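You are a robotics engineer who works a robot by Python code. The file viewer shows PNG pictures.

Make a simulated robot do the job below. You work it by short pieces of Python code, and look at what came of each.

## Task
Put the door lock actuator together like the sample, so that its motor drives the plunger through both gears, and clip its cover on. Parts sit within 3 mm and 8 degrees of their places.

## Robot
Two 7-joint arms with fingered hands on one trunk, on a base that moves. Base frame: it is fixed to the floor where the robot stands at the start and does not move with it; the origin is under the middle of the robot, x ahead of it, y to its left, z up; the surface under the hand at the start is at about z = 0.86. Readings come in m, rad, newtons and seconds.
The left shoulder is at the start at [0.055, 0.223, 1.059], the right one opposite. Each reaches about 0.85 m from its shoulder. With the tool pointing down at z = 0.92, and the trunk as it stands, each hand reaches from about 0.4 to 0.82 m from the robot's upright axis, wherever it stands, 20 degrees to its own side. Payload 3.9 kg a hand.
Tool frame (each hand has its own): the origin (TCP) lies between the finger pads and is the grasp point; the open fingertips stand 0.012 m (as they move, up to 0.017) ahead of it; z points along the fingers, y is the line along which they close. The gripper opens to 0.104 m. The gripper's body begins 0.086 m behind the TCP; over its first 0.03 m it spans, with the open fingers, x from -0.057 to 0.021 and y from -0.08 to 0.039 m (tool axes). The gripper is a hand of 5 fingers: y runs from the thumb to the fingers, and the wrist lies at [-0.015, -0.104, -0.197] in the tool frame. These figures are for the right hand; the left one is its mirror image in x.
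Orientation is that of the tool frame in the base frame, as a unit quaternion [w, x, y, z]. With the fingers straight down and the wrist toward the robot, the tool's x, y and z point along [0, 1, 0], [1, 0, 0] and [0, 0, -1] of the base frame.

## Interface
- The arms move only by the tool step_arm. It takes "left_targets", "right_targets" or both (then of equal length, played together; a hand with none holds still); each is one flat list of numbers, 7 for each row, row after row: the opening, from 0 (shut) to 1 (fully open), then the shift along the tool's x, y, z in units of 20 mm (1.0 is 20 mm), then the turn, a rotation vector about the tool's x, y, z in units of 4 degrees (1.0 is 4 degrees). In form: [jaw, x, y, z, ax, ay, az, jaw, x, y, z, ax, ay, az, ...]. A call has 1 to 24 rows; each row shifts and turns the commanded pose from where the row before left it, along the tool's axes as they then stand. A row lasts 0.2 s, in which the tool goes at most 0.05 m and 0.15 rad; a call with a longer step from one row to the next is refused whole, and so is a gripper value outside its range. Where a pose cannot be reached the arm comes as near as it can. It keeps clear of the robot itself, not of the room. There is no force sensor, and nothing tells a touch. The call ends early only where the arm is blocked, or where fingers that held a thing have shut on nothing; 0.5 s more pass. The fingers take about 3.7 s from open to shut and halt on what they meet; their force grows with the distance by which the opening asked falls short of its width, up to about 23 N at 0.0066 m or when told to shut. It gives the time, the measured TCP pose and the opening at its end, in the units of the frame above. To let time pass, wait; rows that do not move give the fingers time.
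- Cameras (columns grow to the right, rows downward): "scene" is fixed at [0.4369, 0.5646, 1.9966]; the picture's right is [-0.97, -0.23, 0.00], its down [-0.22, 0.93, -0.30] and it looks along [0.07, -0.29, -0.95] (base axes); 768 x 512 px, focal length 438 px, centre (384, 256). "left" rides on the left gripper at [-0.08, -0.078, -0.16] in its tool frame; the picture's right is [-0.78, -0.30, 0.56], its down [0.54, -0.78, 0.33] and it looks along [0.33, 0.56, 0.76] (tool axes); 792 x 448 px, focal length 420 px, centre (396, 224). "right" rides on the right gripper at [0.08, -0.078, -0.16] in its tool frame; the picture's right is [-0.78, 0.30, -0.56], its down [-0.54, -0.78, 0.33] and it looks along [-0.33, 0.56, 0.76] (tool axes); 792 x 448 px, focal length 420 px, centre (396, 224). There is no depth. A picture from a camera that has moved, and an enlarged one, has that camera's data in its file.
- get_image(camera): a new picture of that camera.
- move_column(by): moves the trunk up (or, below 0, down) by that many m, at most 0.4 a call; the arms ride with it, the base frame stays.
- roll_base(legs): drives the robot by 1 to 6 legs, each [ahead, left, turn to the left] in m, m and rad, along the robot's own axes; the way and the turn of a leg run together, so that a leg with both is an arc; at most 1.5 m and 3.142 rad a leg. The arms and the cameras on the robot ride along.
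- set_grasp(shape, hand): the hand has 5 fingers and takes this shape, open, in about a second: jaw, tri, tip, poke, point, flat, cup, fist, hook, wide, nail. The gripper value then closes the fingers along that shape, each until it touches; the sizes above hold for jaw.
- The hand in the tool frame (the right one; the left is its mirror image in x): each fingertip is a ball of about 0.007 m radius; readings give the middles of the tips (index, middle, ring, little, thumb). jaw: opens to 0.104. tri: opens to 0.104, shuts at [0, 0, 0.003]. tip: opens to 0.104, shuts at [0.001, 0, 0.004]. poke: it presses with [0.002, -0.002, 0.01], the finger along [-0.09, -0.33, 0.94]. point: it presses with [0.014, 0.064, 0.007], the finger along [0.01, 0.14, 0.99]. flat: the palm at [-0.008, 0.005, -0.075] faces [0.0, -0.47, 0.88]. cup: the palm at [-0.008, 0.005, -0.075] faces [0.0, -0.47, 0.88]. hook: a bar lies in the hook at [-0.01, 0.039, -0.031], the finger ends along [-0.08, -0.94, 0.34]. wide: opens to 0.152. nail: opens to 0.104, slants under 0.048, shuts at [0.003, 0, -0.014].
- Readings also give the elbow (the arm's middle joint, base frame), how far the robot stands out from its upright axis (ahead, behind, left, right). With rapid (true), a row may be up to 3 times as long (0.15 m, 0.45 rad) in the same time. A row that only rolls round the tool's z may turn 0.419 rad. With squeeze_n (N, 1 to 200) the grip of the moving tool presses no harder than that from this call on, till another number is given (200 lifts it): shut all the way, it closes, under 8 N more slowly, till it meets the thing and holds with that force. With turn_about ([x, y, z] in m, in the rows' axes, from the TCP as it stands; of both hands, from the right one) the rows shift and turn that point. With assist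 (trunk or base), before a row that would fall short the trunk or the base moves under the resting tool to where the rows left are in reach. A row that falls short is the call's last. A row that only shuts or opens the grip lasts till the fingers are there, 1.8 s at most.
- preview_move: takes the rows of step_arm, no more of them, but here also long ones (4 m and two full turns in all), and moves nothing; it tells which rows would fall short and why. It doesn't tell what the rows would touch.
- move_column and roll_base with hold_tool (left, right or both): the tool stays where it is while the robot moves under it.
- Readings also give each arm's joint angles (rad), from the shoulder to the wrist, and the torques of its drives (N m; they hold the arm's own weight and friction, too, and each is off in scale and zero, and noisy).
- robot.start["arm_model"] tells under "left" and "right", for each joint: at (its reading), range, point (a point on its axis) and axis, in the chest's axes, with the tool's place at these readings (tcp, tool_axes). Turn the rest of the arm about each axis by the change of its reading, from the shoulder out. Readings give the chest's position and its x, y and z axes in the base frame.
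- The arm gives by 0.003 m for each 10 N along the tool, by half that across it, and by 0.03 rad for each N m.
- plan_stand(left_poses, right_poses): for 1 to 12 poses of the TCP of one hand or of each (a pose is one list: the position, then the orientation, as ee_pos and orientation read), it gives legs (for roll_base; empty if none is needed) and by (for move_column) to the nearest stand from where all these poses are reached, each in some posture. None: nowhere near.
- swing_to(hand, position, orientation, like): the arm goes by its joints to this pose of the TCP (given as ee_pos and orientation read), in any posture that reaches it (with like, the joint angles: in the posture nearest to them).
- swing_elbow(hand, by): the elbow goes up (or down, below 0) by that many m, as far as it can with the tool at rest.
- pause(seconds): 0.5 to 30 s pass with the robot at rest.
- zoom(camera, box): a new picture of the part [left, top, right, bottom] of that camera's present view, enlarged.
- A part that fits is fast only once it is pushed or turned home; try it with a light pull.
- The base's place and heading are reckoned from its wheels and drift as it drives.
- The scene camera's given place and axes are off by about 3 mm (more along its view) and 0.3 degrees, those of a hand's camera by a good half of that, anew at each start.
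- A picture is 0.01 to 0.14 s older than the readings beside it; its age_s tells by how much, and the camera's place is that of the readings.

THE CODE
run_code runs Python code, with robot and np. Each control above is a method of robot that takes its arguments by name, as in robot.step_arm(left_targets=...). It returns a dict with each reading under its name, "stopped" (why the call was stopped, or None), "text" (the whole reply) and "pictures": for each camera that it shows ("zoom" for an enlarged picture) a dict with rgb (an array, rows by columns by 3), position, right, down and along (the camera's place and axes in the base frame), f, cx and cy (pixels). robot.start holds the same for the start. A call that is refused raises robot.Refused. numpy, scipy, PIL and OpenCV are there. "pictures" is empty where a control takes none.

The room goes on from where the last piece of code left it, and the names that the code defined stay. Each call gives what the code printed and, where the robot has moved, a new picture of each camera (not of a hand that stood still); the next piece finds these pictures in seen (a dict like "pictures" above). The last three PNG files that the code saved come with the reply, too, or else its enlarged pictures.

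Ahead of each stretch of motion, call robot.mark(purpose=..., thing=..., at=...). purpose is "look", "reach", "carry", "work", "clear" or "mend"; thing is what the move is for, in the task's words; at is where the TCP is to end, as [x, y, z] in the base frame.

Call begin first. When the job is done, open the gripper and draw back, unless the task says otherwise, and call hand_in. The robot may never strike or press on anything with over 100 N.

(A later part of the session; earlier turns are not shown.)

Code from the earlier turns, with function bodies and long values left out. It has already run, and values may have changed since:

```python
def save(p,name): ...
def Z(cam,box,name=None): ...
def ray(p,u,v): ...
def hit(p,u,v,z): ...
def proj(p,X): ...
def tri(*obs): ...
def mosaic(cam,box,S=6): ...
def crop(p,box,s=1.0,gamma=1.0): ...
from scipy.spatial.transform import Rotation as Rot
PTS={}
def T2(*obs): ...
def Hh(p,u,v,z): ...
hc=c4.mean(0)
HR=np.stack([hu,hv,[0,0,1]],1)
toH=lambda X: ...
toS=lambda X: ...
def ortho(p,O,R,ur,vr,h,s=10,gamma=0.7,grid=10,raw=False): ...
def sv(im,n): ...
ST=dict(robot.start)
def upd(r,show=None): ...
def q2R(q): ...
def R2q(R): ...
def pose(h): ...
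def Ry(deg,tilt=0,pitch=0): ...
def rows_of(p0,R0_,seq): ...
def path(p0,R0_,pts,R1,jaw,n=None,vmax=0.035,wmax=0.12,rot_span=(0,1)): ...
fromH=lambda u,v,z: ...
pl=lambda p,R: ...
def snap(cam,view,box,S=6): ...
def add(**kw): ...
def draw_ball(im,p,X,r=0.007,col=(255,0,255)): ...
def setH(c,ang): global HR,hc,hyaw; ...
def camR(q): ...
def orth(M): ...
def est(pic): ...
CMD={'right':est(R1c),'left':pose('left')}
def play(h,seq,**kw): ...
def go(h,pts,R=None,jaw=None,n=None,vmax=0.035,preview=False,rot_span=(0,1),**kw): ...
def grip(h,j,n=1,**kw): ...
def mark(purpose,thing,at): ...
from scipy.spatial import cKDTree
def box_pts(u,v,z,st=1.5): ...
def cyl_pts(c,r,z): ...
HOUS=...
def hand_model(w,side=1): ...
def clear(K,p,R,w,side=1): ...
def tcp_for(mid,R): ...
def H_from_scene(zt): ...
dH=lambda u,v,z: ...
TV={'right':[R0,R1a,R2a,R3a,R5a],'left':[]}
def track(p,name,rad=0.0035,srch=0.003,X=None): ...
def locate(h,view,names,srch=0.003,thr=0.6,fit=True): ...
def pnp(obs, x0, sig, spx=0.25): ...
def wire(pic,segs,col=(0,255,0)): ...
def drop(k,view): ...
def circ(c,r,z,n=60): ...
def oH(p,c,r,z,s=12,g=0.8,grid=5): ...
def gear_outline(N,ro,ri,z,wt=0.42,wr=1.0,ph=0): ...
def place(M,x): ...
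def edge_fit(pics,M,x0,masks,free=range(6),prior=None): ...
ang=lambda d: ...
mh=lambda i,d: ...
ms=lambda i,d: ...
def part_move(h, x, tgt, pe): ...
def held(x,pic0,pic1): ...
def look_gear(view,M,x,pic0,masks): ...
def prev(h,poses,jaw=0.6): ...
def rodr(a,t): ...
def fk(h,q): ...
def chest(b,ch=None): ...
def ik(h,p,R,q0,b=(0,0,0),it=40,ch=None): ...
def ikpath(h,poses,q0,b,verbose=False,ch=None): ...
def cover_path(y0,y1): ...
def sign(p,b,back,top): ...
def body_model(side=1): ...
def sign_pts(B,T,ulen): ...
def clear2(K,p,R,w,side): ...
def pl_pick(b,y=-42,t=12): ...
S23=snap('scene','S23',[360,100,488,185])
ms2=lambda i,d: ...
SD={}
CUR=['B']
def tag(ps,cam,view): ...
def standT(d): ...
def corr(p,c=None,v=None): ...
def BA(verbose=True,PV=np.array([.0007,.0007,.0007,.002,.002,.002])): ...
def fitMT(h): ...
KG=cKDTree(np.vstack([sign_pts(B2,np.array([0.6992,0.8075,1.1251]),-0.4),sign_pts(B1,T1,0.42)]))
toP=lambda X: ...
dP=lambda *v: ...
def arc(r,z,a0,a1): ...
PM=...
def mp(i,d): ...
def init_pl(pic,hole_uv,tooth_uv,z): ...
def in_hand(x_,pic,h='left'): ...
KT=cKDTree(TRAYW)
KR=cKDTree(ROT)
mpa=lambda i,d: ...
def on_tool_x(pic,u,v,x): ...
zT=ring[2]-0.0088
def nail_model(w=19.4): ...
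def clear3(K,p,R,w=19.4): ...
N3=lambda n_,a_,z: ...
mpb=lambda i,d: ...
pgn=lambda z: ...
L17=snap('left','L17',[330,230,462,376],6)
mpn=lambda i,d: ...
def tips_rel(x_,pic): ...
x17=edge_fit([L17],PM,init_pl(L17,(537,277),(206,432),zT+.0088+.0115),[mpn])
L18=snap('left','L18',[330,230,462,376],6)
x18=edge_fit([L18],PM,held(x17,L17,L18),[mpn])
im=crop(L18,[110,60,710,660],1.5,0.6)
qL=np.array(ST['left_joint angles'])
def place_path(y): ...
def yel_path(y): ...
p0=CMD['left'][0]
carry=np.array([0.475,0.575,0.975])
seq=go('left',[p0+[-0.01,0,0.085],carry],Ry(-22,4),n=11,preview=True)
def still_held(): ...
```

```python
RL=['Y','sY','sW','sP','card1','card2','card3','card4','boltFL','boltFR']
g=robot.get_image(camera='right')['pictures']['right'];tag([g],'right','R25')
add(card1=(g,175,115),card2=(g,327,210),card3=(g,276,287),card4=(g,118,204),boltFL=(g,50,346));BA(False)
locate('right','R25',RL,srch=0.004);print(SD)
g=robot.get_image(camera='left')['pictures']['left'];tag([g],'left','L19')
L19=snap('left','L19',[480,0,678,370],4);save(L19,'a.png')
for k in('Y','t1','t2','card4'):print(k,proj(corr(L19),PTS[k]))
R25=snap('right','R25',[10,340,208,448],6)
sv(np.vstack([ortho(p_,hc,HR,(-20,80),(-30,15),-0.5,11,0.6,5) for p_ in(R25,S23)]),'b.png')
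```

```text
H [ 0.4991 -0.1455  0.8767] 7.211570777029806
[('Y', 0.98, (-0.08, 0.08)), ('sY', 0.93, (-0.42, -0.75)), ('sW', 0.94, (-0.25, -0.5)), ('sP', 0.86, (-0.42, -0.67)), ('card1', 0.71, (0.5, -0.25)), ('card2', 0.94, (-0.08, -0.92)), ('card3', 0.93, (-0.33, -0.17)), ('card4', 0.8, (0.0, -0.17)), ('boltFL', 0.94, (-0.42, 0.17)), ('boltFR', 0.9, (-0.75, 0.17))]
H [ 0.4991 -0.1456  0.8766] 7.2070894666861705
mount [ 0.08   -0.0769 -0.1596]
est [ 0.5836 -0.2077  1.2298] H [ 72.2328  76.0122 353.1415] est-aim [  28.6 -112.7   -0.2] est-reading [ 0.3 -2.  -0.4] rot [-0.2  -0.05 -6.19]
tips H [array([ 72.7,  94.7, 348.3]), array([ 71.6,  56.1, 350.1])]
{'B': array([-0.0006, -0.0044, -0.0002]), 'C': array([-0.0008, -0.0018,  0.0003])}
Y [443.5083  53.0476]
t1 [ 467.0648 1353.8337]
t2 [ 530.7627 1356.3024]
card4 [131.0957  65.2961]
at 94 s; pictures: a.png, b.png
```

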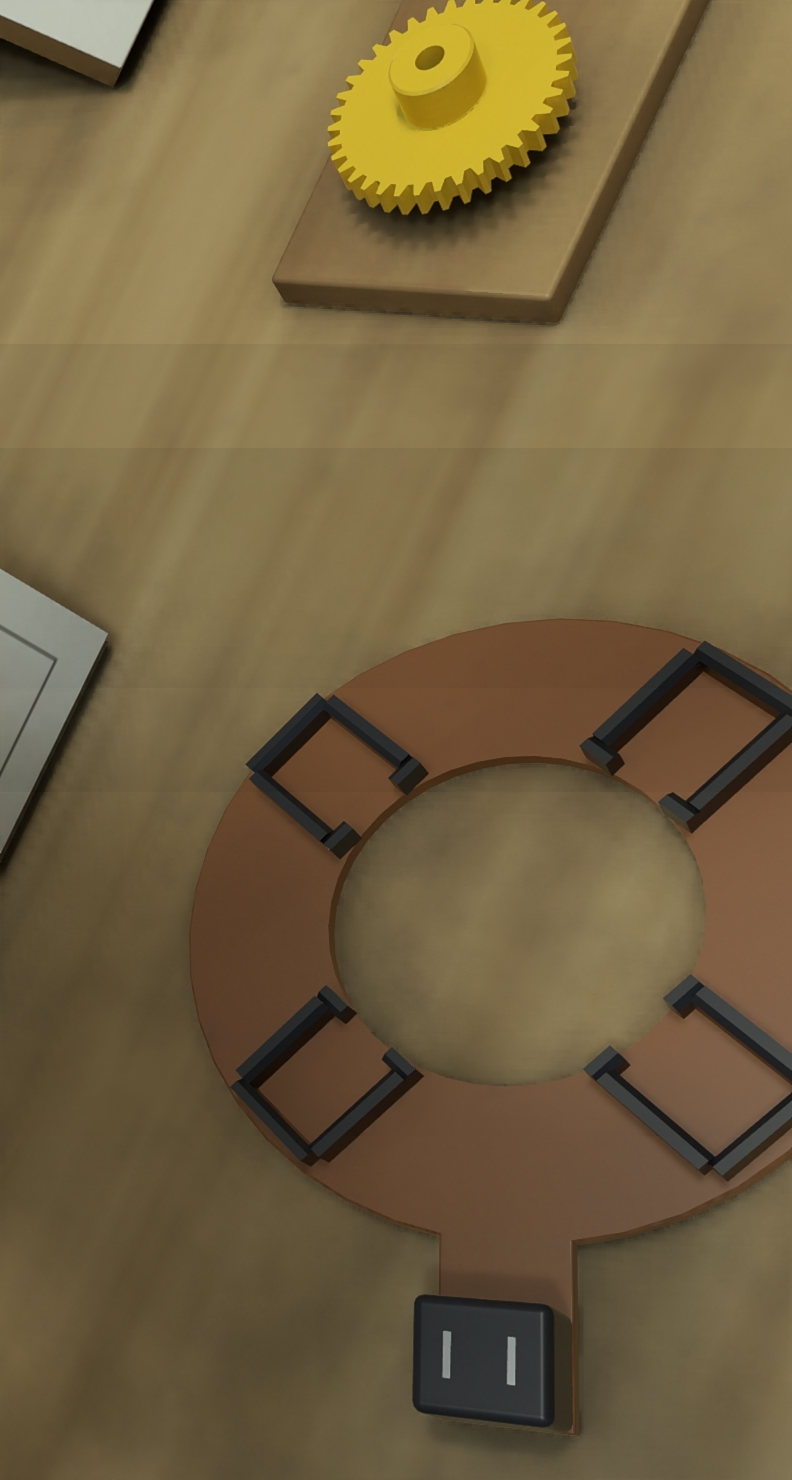

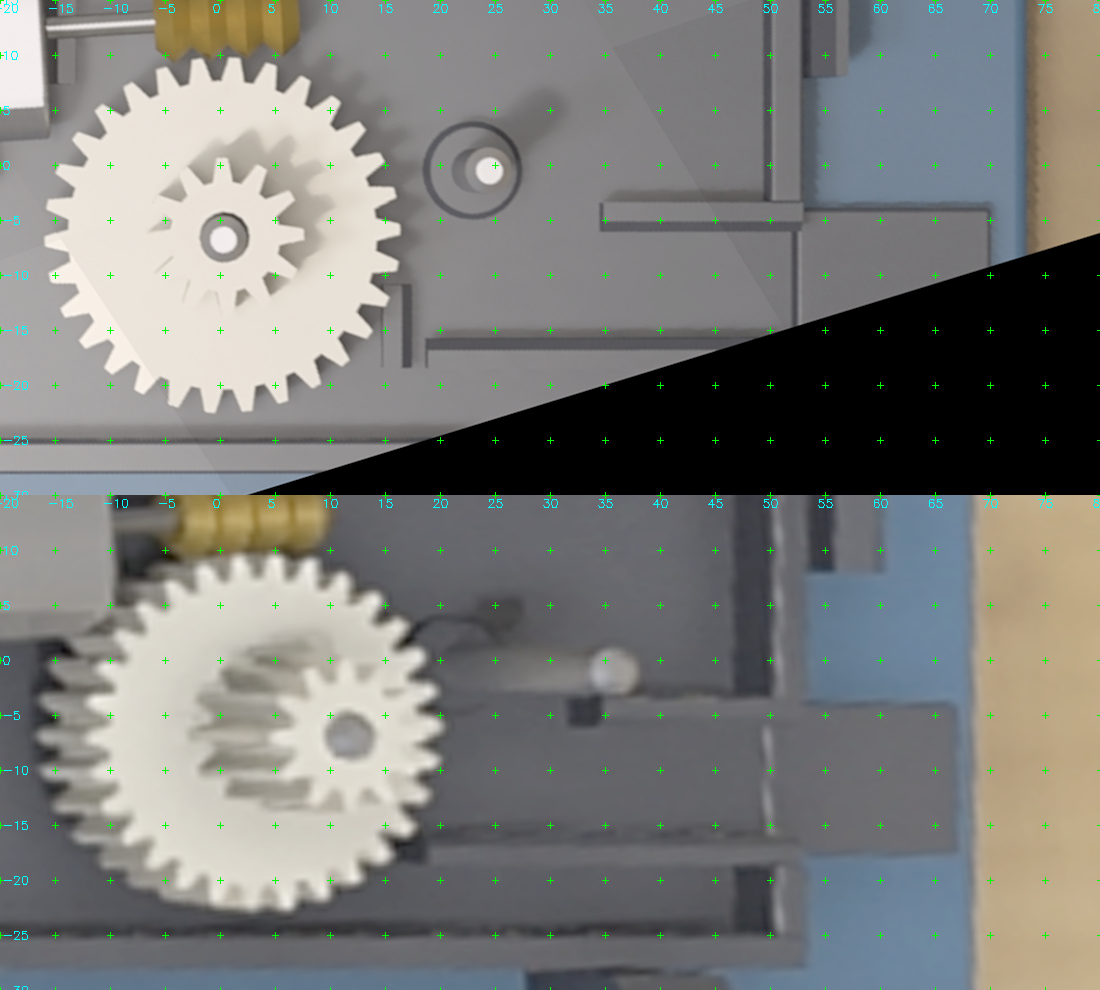

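```python
add(Y=(L19,430,58),t1=(L19,446.5,1355),t2=(L19,511,1361),card4=(L19,121,69));BA(False);TV['left'].append(L19);fitMT('left');print(SD)
CMD['left']=est(L19);CMD['right']=est(R25)
L19p=snap('left','L19',[330,230,462,376],6)
x19=edge_fit([L19p],PM,held(x18,L18,L19p),[mpn]);in_hand(x19,L19p)
pe,Re=est(L19p)
p1,R1_=part_move('left',x19,np.array([84,-12.3,17.5,0,0,0]),pe);pf,_=part_move('left',x19,np.array([81.6,-10.85,2.5,0,0,0]),pe)
INNER=np.vstack([HOUS,cyl_pts((-.2,-6.6),16,(0,6)),cyl_pts((-.2,-6.6),7,(6,18)),cyl_pts((23.2,-.5),2,(0,19.5)),box_pts((-43,-16),(1.5,22),(0,9))])
KH=cKDTree(hc+INNER*1e-3@HR.T);print('final clearance',clear3(KH,pf,R1_,5),toH(pf),R1_)
seq=go('left',[[0.53,0.0,0.975],p1+[0,0,0.075],p1],R1_,n=20,preview=True,rot_span=(0.15,.85))
print([clear3(KH,p_,R_,5) for p_,R_,_ in seq],[toH(s[0]).round() for s in seq[-7:]])
```

```text
H [ 0.4992 -0.1455  0.8766] 7.200043878660381
mount [-0.0792 -0.0772 -0.1599]
{'B': array([-0.0005, -0.004 , -0.0005]), 'C': array([-0.0017, -0.0033,  0.0014])}
fit [-310.83   70.19  111.72   -4.67    0.35  -37.51] 0.67
in hand: grip point [  1.31  -0.37 -14.45] axis [-0.996 -0.033 -0.083] side [-0.039  0.997  0.074]
final clearance 2.6 [ 62.697   -9.3652 -11.9327] [[-0.1632  0.9846  0.0626]
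 [ 0.9833  0.1572  0.0913]
 [ 0.08    0.0765 -0.9939]]
20 every row is in reach
left fingertips at the last pose, as now bent (base frame): [[0.506, -0.214, 0.893], [0.49, -0.207, 0.936], [0.485, -0.192, 0.944], [0.481, -0.181, 0.95], [0.486, -0.216, 0.892]]
[278.2, 269.9, 256.8, 239.7, 219.6, 198.2, 175.1, 151.2, 127.8, 107.5, 92.9, 84.0, 72.4, 62.9, 53.2, 45.8, 34.1, 22.1, 15.1, 12.9] [array([15.,  4., 76.]), array([37., -3., 64.]), array([53., -7., 47.]), array([ 61., -10.,  30.]), array([ 64., -11.,  16.]), array([ 65., -11.,   6.]), array([ 65., -11.,   3.])]
at 94 s; pictures: scene, 568_zoom.png, 569_zoom.png
```

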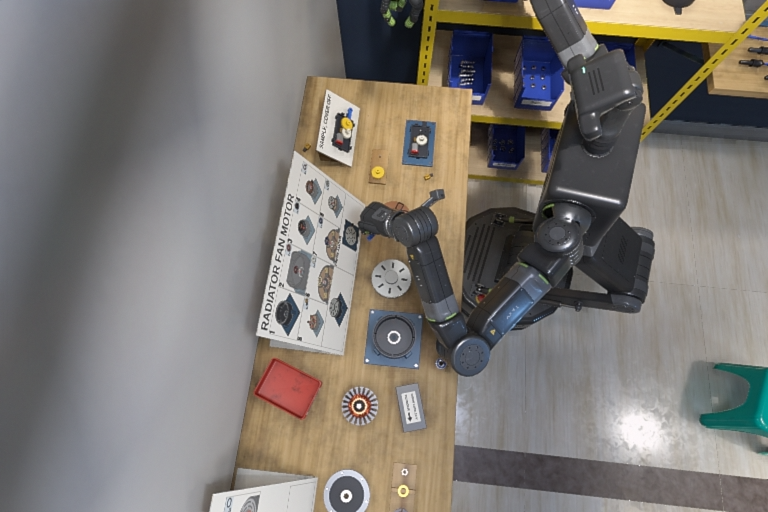

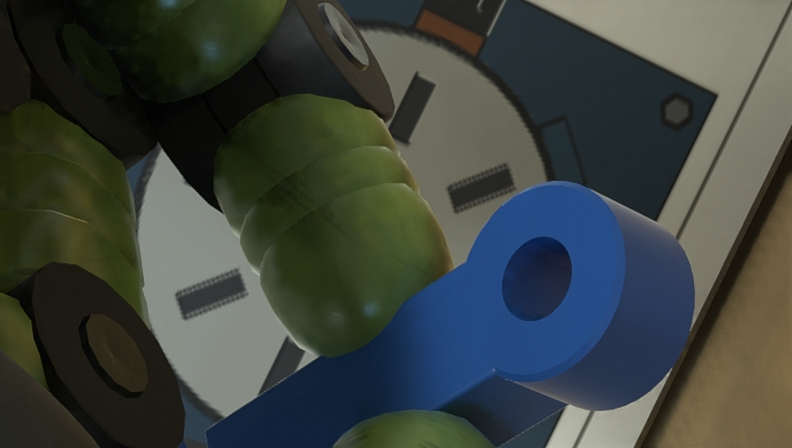

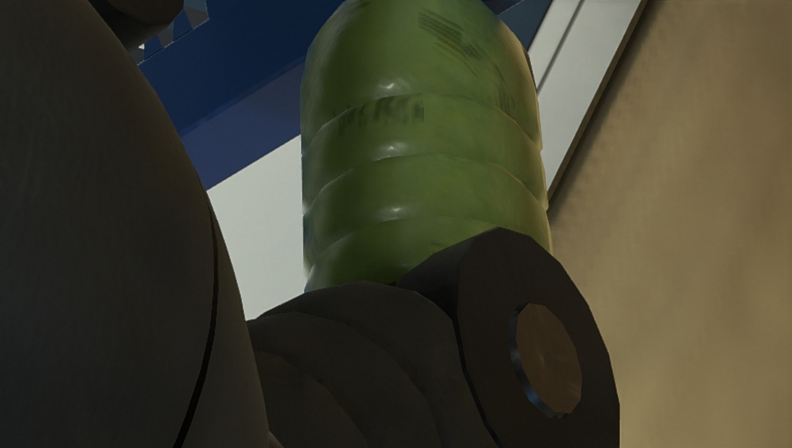

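```python
mark('carry','plunger',pf)
play('left',seq)
L20=snap('left','L20',[280,150,544,448],4);save(crop(L20,[0,0,1056,1192],1,0.55),'a.png')
S26=snap('scene','S26',[360,100,488,185]);save(S26,'b.png')
for k in('boltFR','boltNR','hFR','hNR','shelfN','shelfF','card2','card3','sP'):print(k,proj(corr(L20),PTS[k]))
```

```text
t 99.2 left [ 0.4966 -0.2098  0.8795] yaw 8.81 z-axis [ 0.0687  0.0989 -0.9927] w 0.0059 
 tips [[-0.0034, 0.0088, -0.0136], [0.0092, -0.0036, -0.0566], [0.0248, -0.0046, -0.0645], [0.0374, -0.0059, -0.0697], [-0.0031, -0.0117, -0.0148]] 
 q [1.864, -0.12, -1.653, 1.614, 1.054, -1.827, 1.909] tau [14.39, 1.14, 6.82, -1.24, -0.79, -0.42, -0.14]
 reading-aim mm [-0.1  1.7 -0.2] deg [ 0.45 -0.33 -0.23]
boltFR [471.845  293.0521]
boltNR [614.6474 821.646 ]
hFR [376.851  387.0163]
hNR [479.2433 788.4797]
shelfN [600.4482 638.8765]
shelfF [573.5981 540.7099]
card2 [  44.3766 -963.1321]
card3 [ 423.7583 -441.5201]
sP [ 160.7768 -492.1569]
at 99 s; pictures: scene, right, left, a.png, b.png
```

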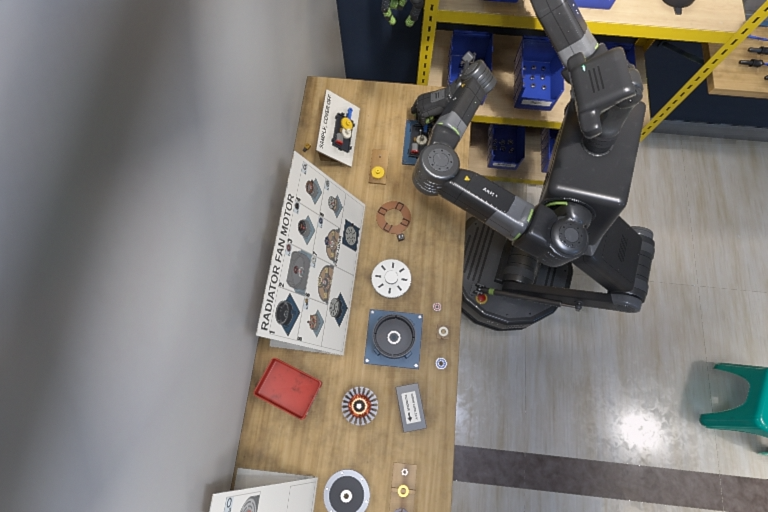

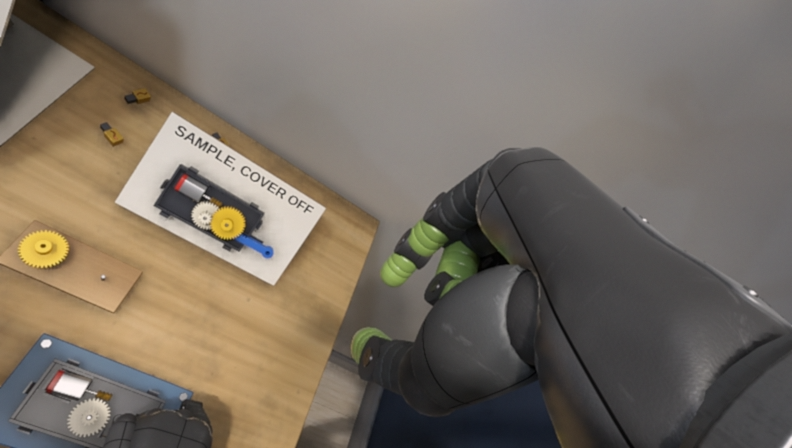

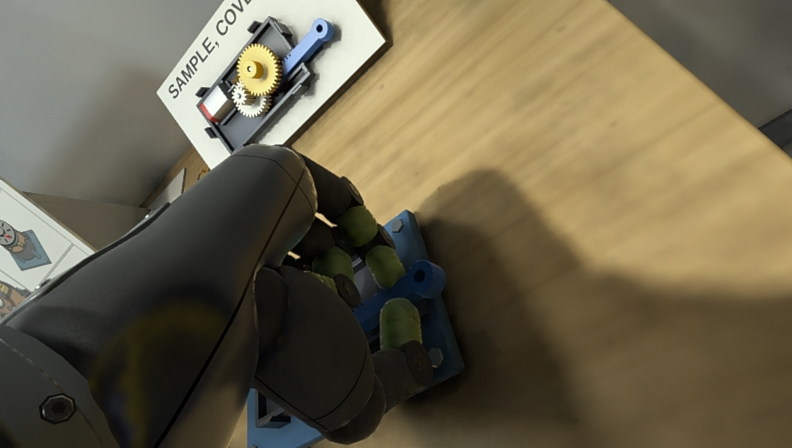

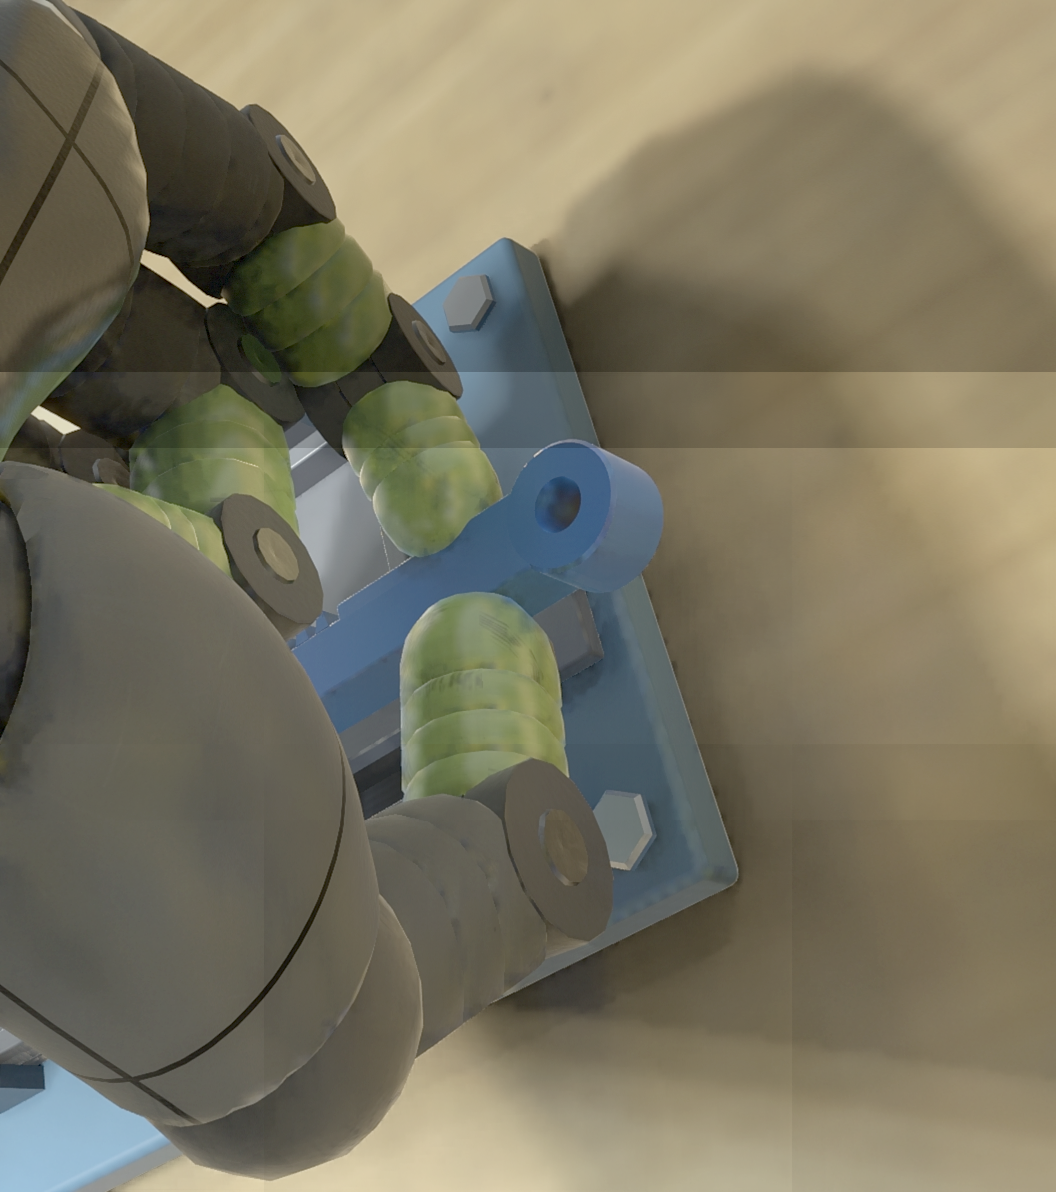

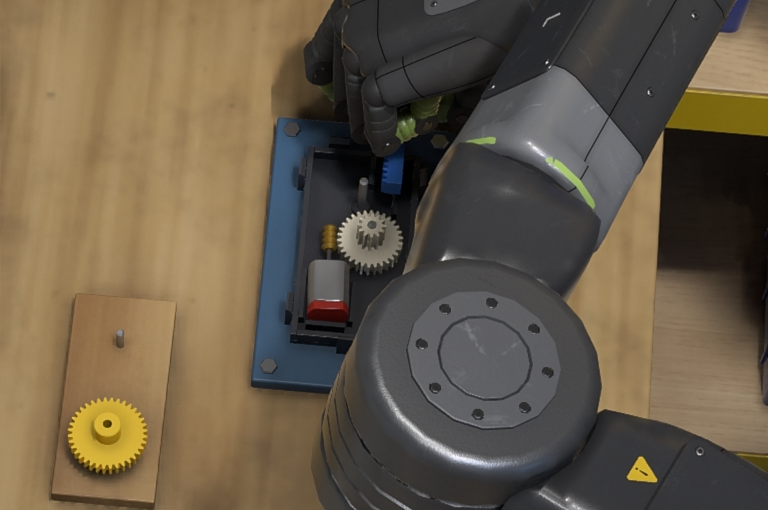

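```python
add(boltFR=(L20,466,303),boltNR=(L20,620,830),shelfN=(L20,603,655))
LMH=['sY','sW','sP','card1','card3']
pe,Re=locate('left','L20',LMH,srch=0.006)
L20p=snap('left','L20',[330,230,462,376],6)
PM2=PM+[np.array([(-62.6,-4.55,0),(-62.6,-4.55,-8.6),(-62.6,2.5,-8.6)])]
mpn2=lambda i,d:mpn(i,d) if i<6 else np.zeros(len(d),bool)
msp=lambda i,d:[d[:,0]>99,d[:,0]>99,d[:,0]>99,d[:,0]<-48,d[:,0]<-48,d[:,0]>99,d[:,0]<0][i]
x0=held(x17,L17,L20p);print('pred',x0.round(2))
cs=crop(S26,[345,130,425,230],10,0.55);save(cs,'c.png')
x20=edge_fit([L20p,S26],PM2,x0,[mpn2,msp]);in_hand(x20,L20p)
wire(cs,place(PM2,x20));save(cs,'a.png')
im=crop(L20p,[110,60,710,660],1.5,0.6);wire(im,place(PM2,x20));save(im,'b.png')
```

```text
[('sY', 0.7, (-0.33, 1.33)), ('sW', 0.6, (-0.58, 1.17)), ('sP', 0.87, (-0.58, 1.17)), ('card1', 0.93, (0.0, 1.17)), ('card3', 0.8, (-0.33, 1.33))]
H [ 0.4989 -0.1457  0.8767] 7.162125244660473
mount [-0.0793 -0.0771 -0.1601]
est [ 0.4962 -0.2121  0.8785] H [ 65.5866 -10.9977   1.8008] est-aim [-0.5 -0.6 -1.2] est-reading [-0.4 -2.3 -1. ] rot [ 0.39 -0.23 -0.01]
tips H [array([69.9, -3.2, 15.7]), array([ 70.4, -23.7,  15.3])]
pred [ 85.55 -13.18  17.6   -0.23   1.09   0.19]
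fit [ 85.5  -13.44  18.    -1.03   1.54   0.6 ] 1.239
in hand: grip point [  0.62  -1.29 -16.88] axis [-0.998 -0.025 -0.061] side [-0.031  0.995  0.097]
at 99 s; pictures: c.png, a.png, b.png
```

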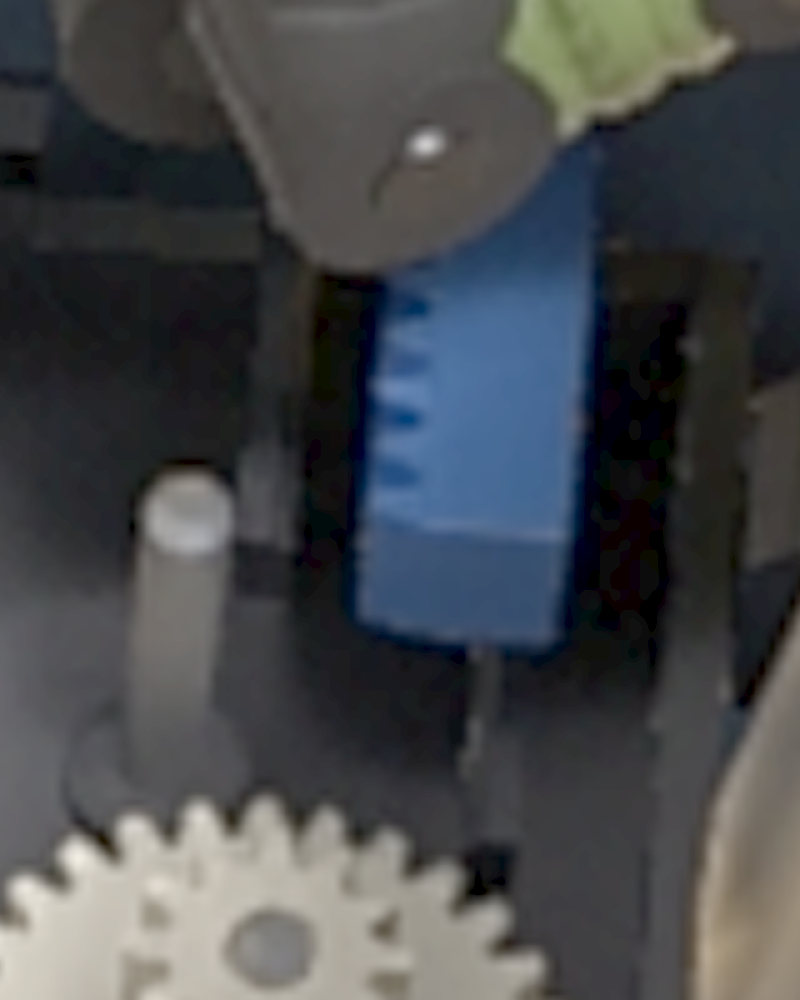

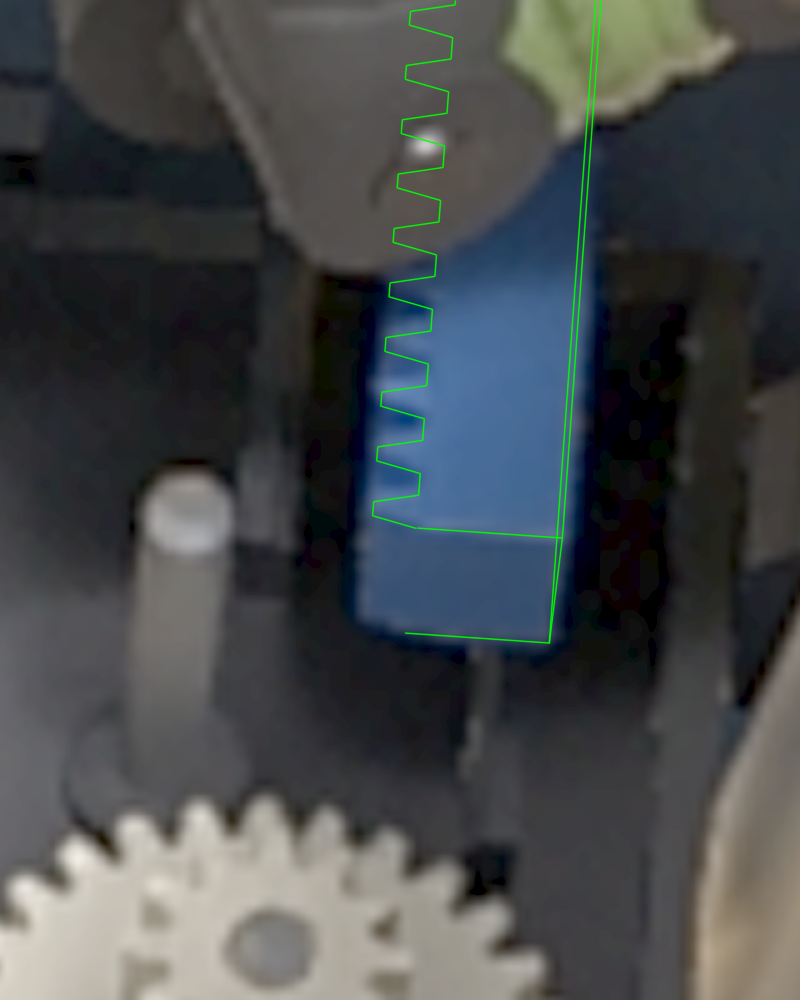

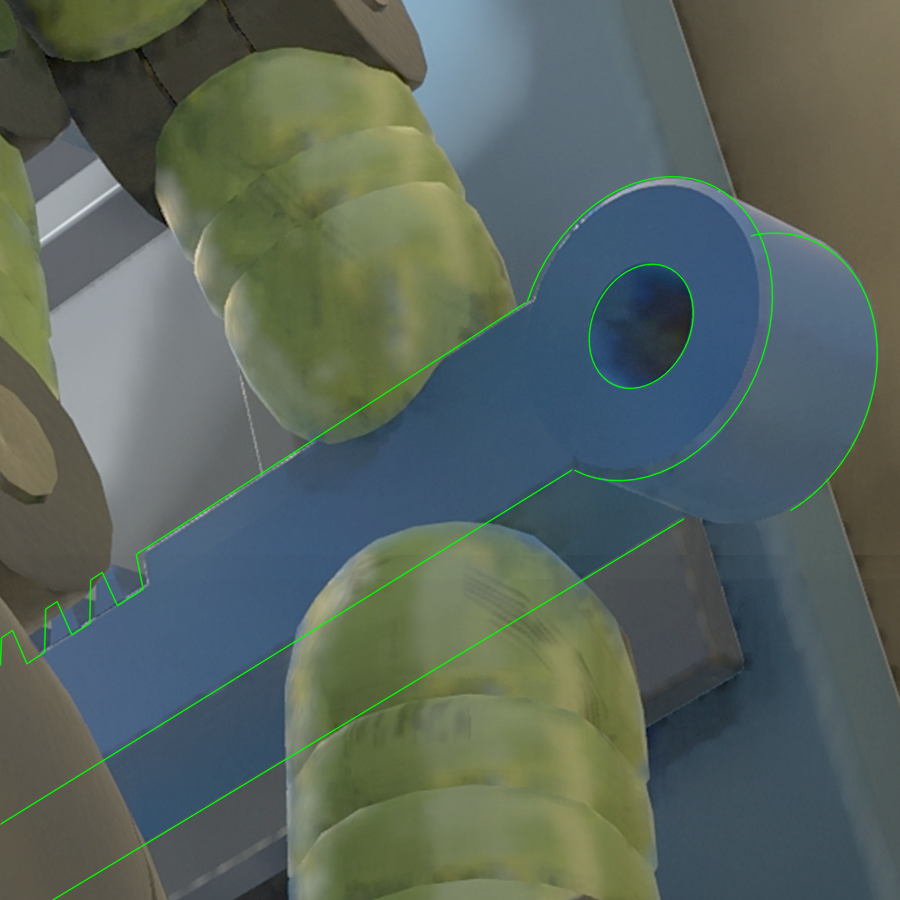

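```python
x20[5]+=0.2
p1,R1_=part_move('left',x20,np.array([82.2,-10.85,10.0,0,0.3,0]),pe)
go('left',[p1+[0,0,.003],p1],R1_,n=4)
LMH=['sY','sW','sP','card1','card3','boltFR']
def look_pl(view,x,pic0):
    pe,Re=locate('left',view,LMH,srch=0.005)
    a=snap('left',view,[330,230,462,376],6);b=snap('scene','S'+view,[360,100,488,185])
    x0=held(x,pic0,a);print('pred',x0.round(2));x1=edge_fit([a,b],PM2,x0,[mpn2,msp])
    cs=crop(b,[335,130,435,240],9,0.5);save(cs,'a.png');wire(cs,place(PM2,x1));save(cs,'c.png')
    save(crop(a,[60,0,792,760],1.3,0.55),'b.png');return x1,a,b,pe
x21,L21,S27,pe=look_pl('L21',x20,L20p)
```

```text
t 100.4 left [ 0.4999 -0.2073  0.8704] yaw 8.45 z-axis [ 0.0807  0.0755 -0.9939] w 0.0059 
 tips [[-0.0034, 0.0088, -0.0136], [0.0092, -0.0036, -0.0566], [0.0248, -0.0046, -0.0645], [0.0374, -0.0059, -0.0697], [-0.0031, -0.0117, -0.0148]] 
 q [1.864, -0.098, -1.679, 1.649, 1.035, -1.789, 1.937] tau [14.42, 1.08, 7.17, -1.42, -0.82, -0.29, -0.16]
 reading-aim mm [ 0.5  0.9 -0.9] deg [0.24 0.19 0.09]
[('sY', 0.99, (1.5, -0.25)), ('sW', 0.98, (1.25, -0.42)), ('sP', 0.99, (1.42, -0.5)), ('card1', 0.99, (1.42, -0.42)), ('card3', 0.97, (1.42, -0.58)), ('boltFR', 0.93, (1.42, -0.17))]
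H [ 0.499  -0.1457  0.8767] 7.165381839592797
mount [-0.0792 -0.0771 -0.1599]
est [ 0.499  -0.2094  0.8706] H [63.1919 -7.8928 -6.0817] est-aim [-0.4 -1.2 -0.7] est-reading [-0.9 -2.1  0.2] rot [0.22 0.22 0.16]
tips H [array([67.3, -0.2,  8. ]), array([ 67.5, -20.8,   7.4])]
pred [ 82.68 -10.66  10.43  -0.5    0.21   0.17]
fit [ 82.49 -10.46  10.07   0.03  -0.49  -0.45] 1.286
at 100 s; pictures: scene, left, a.png, c.png, b.png
```

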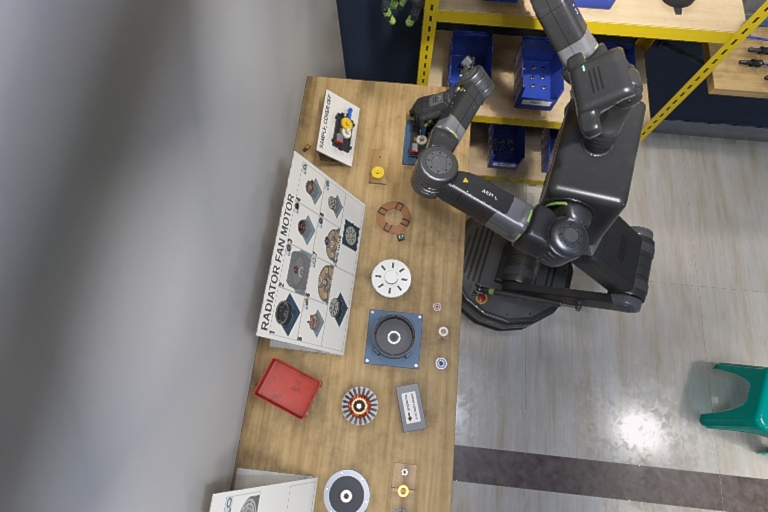

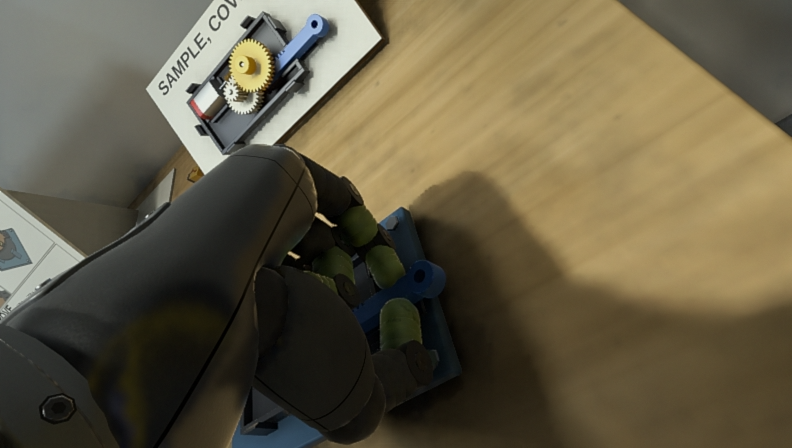

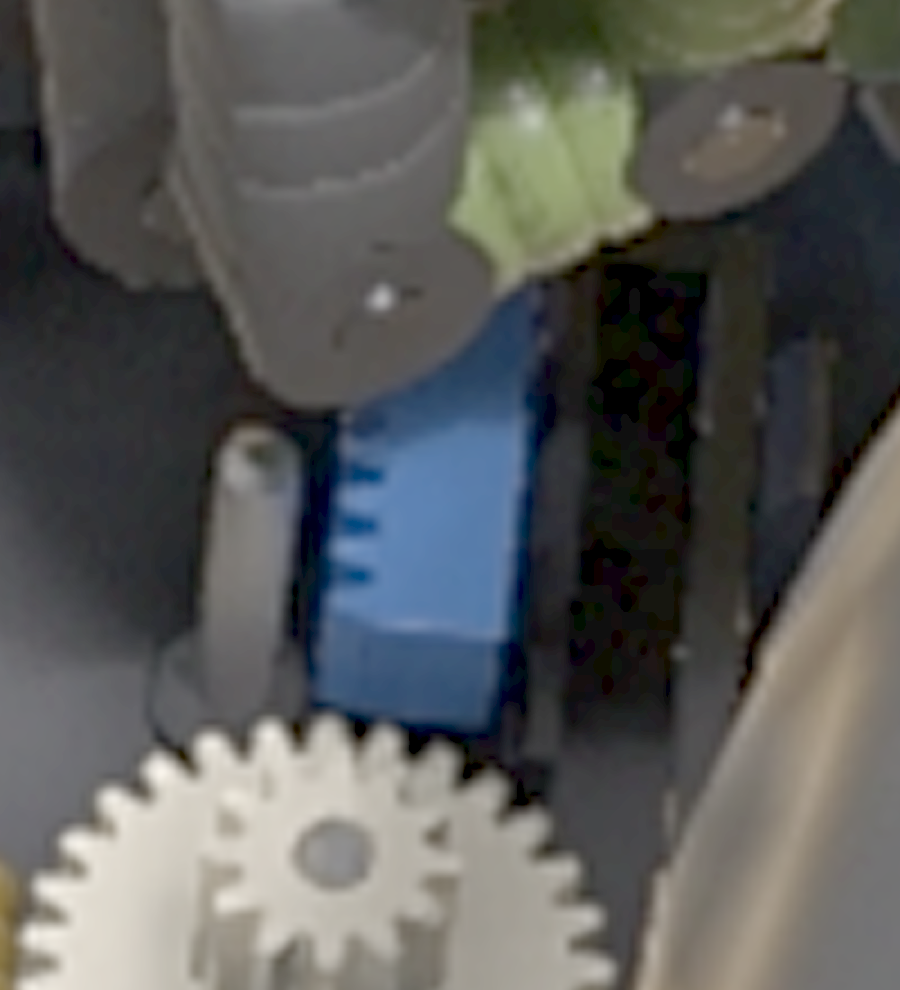

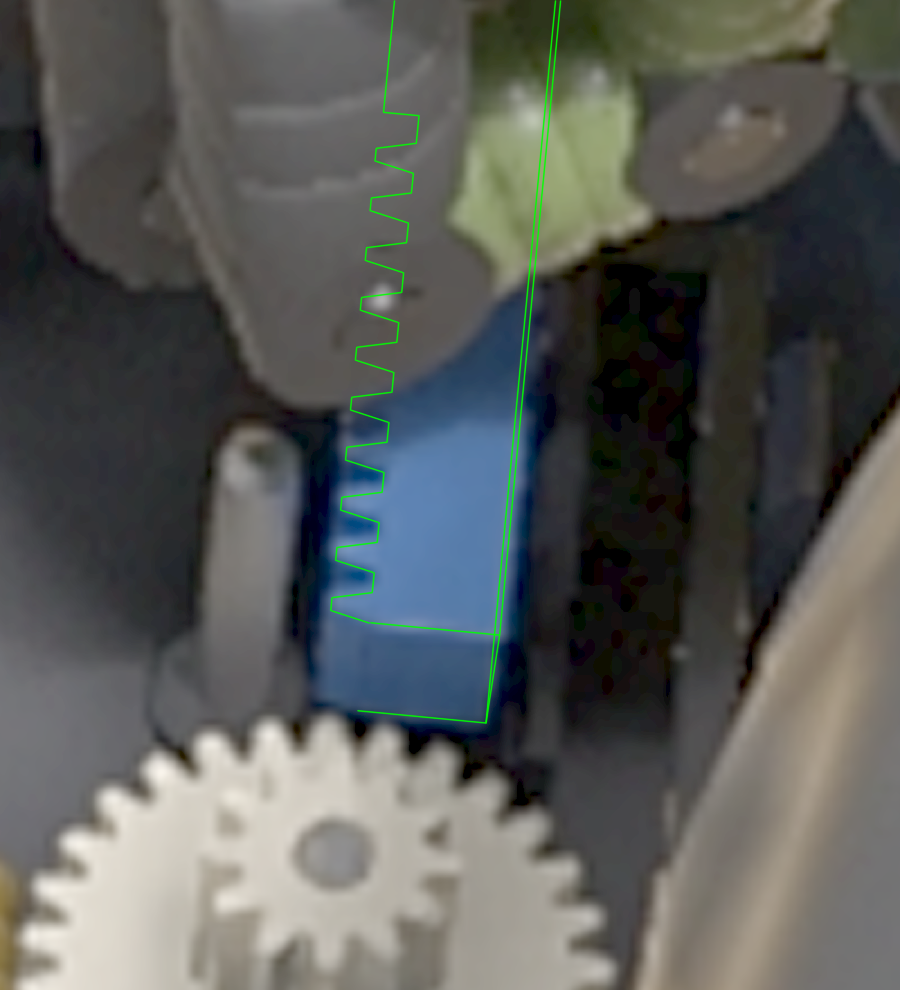

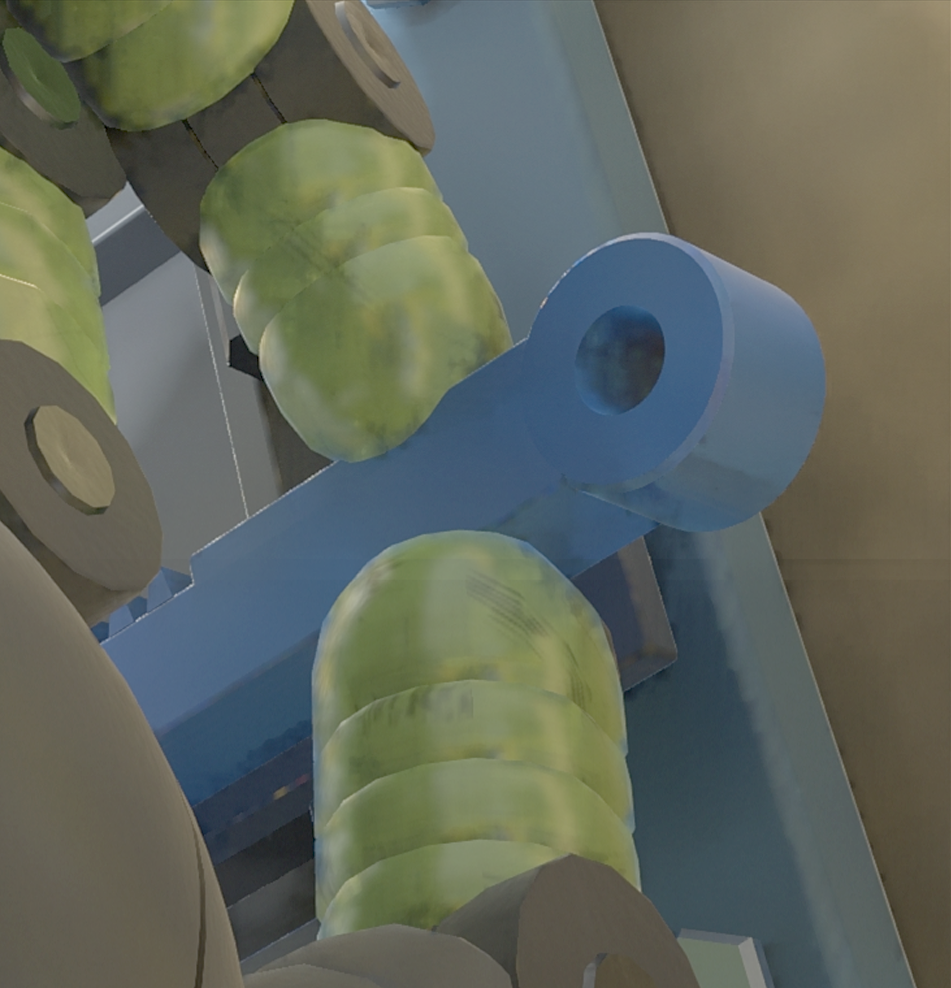

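```python
xa=np.array([82.55,-10.55,10.2,-0.2,-0.2,-0.35])
p1,R1_=part_move('left',xa,np.array([81.8,-10.85,2.3,0,0,0]),pe)
play('left',[(p1+[0,0,z*1e-3],R1_,0) for z in(7.3,6,4.3,2.5,1,0)])
msp=lambda i,d:[d[:,0]>99,d[:,0]>99,d[:,0]>99,d[:,0]<-48,d[:,0]<-48,d[:,0]>99,d[:,0]>99][i]
x22,L22,S28,pe=look_pl('L22',xa,L21)
```

```text
t 101.9 left [ 0.4986 -0.2047  0.8642] yaw 8.43 z-axis [ 0.0904  0.0776 -0.9929] w 0.0062 
 tips [[-0.0034, 0.0088, -0.0136], [0.0092, -0.0036, -0.0566], [0.0248, -0.0046, -0.0645], [0.0374, -0.0059, -0.0697], [-0.0024, -0.0118, -0.0166]] 
 q [1.854, -0.098, -1.693, 1.658, 1.019, -1.789, 1.95] tau [13.3, 0.31, 5.97, -1.87, -0.47, -0.26, -0.23]
 reading-aim mm [-0.4  2.7  0.7] deg [ 0.14 -0.19 -0.28]
[('sY', 0.99, (0.25, 1.0)), ('sW', 0.97, (0.08, 0.92)), ('sP', 0.99, (0.17, 0.75)), ('card1', 0.99, (0.33, 1.17)), ('card3', 0.99, (0.08, 0.67)), ('boltFR', 0.93, (-0.17, 0.5))]
H [ 0.499  -0.1457  0.8767] 7.160307171591626
mount [-0.0793 -0.077  -0.1599]
est [ 0.4981 -0.208   0.8641] H [ 61.7128  -8.6495 -12.6188] est-aim [-0.9 -0.6  0.6] est-reading [-0.5 -3.3 -0.1] rot [ 0.03 -0.14 -0.21]
tips H [array([65.8, -1.1,  1.6]), array([ 65.4, -21.9,   2.5])]
pred [ 81.08 -11.42   3.62   0.32  -0.24  -0.38]
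fit [ 81.1  -11.21   3.28   0.26   0.67  -0.61] 1.322
at 102 s; pictures: scene, left, a.png, c.png, b.png
```

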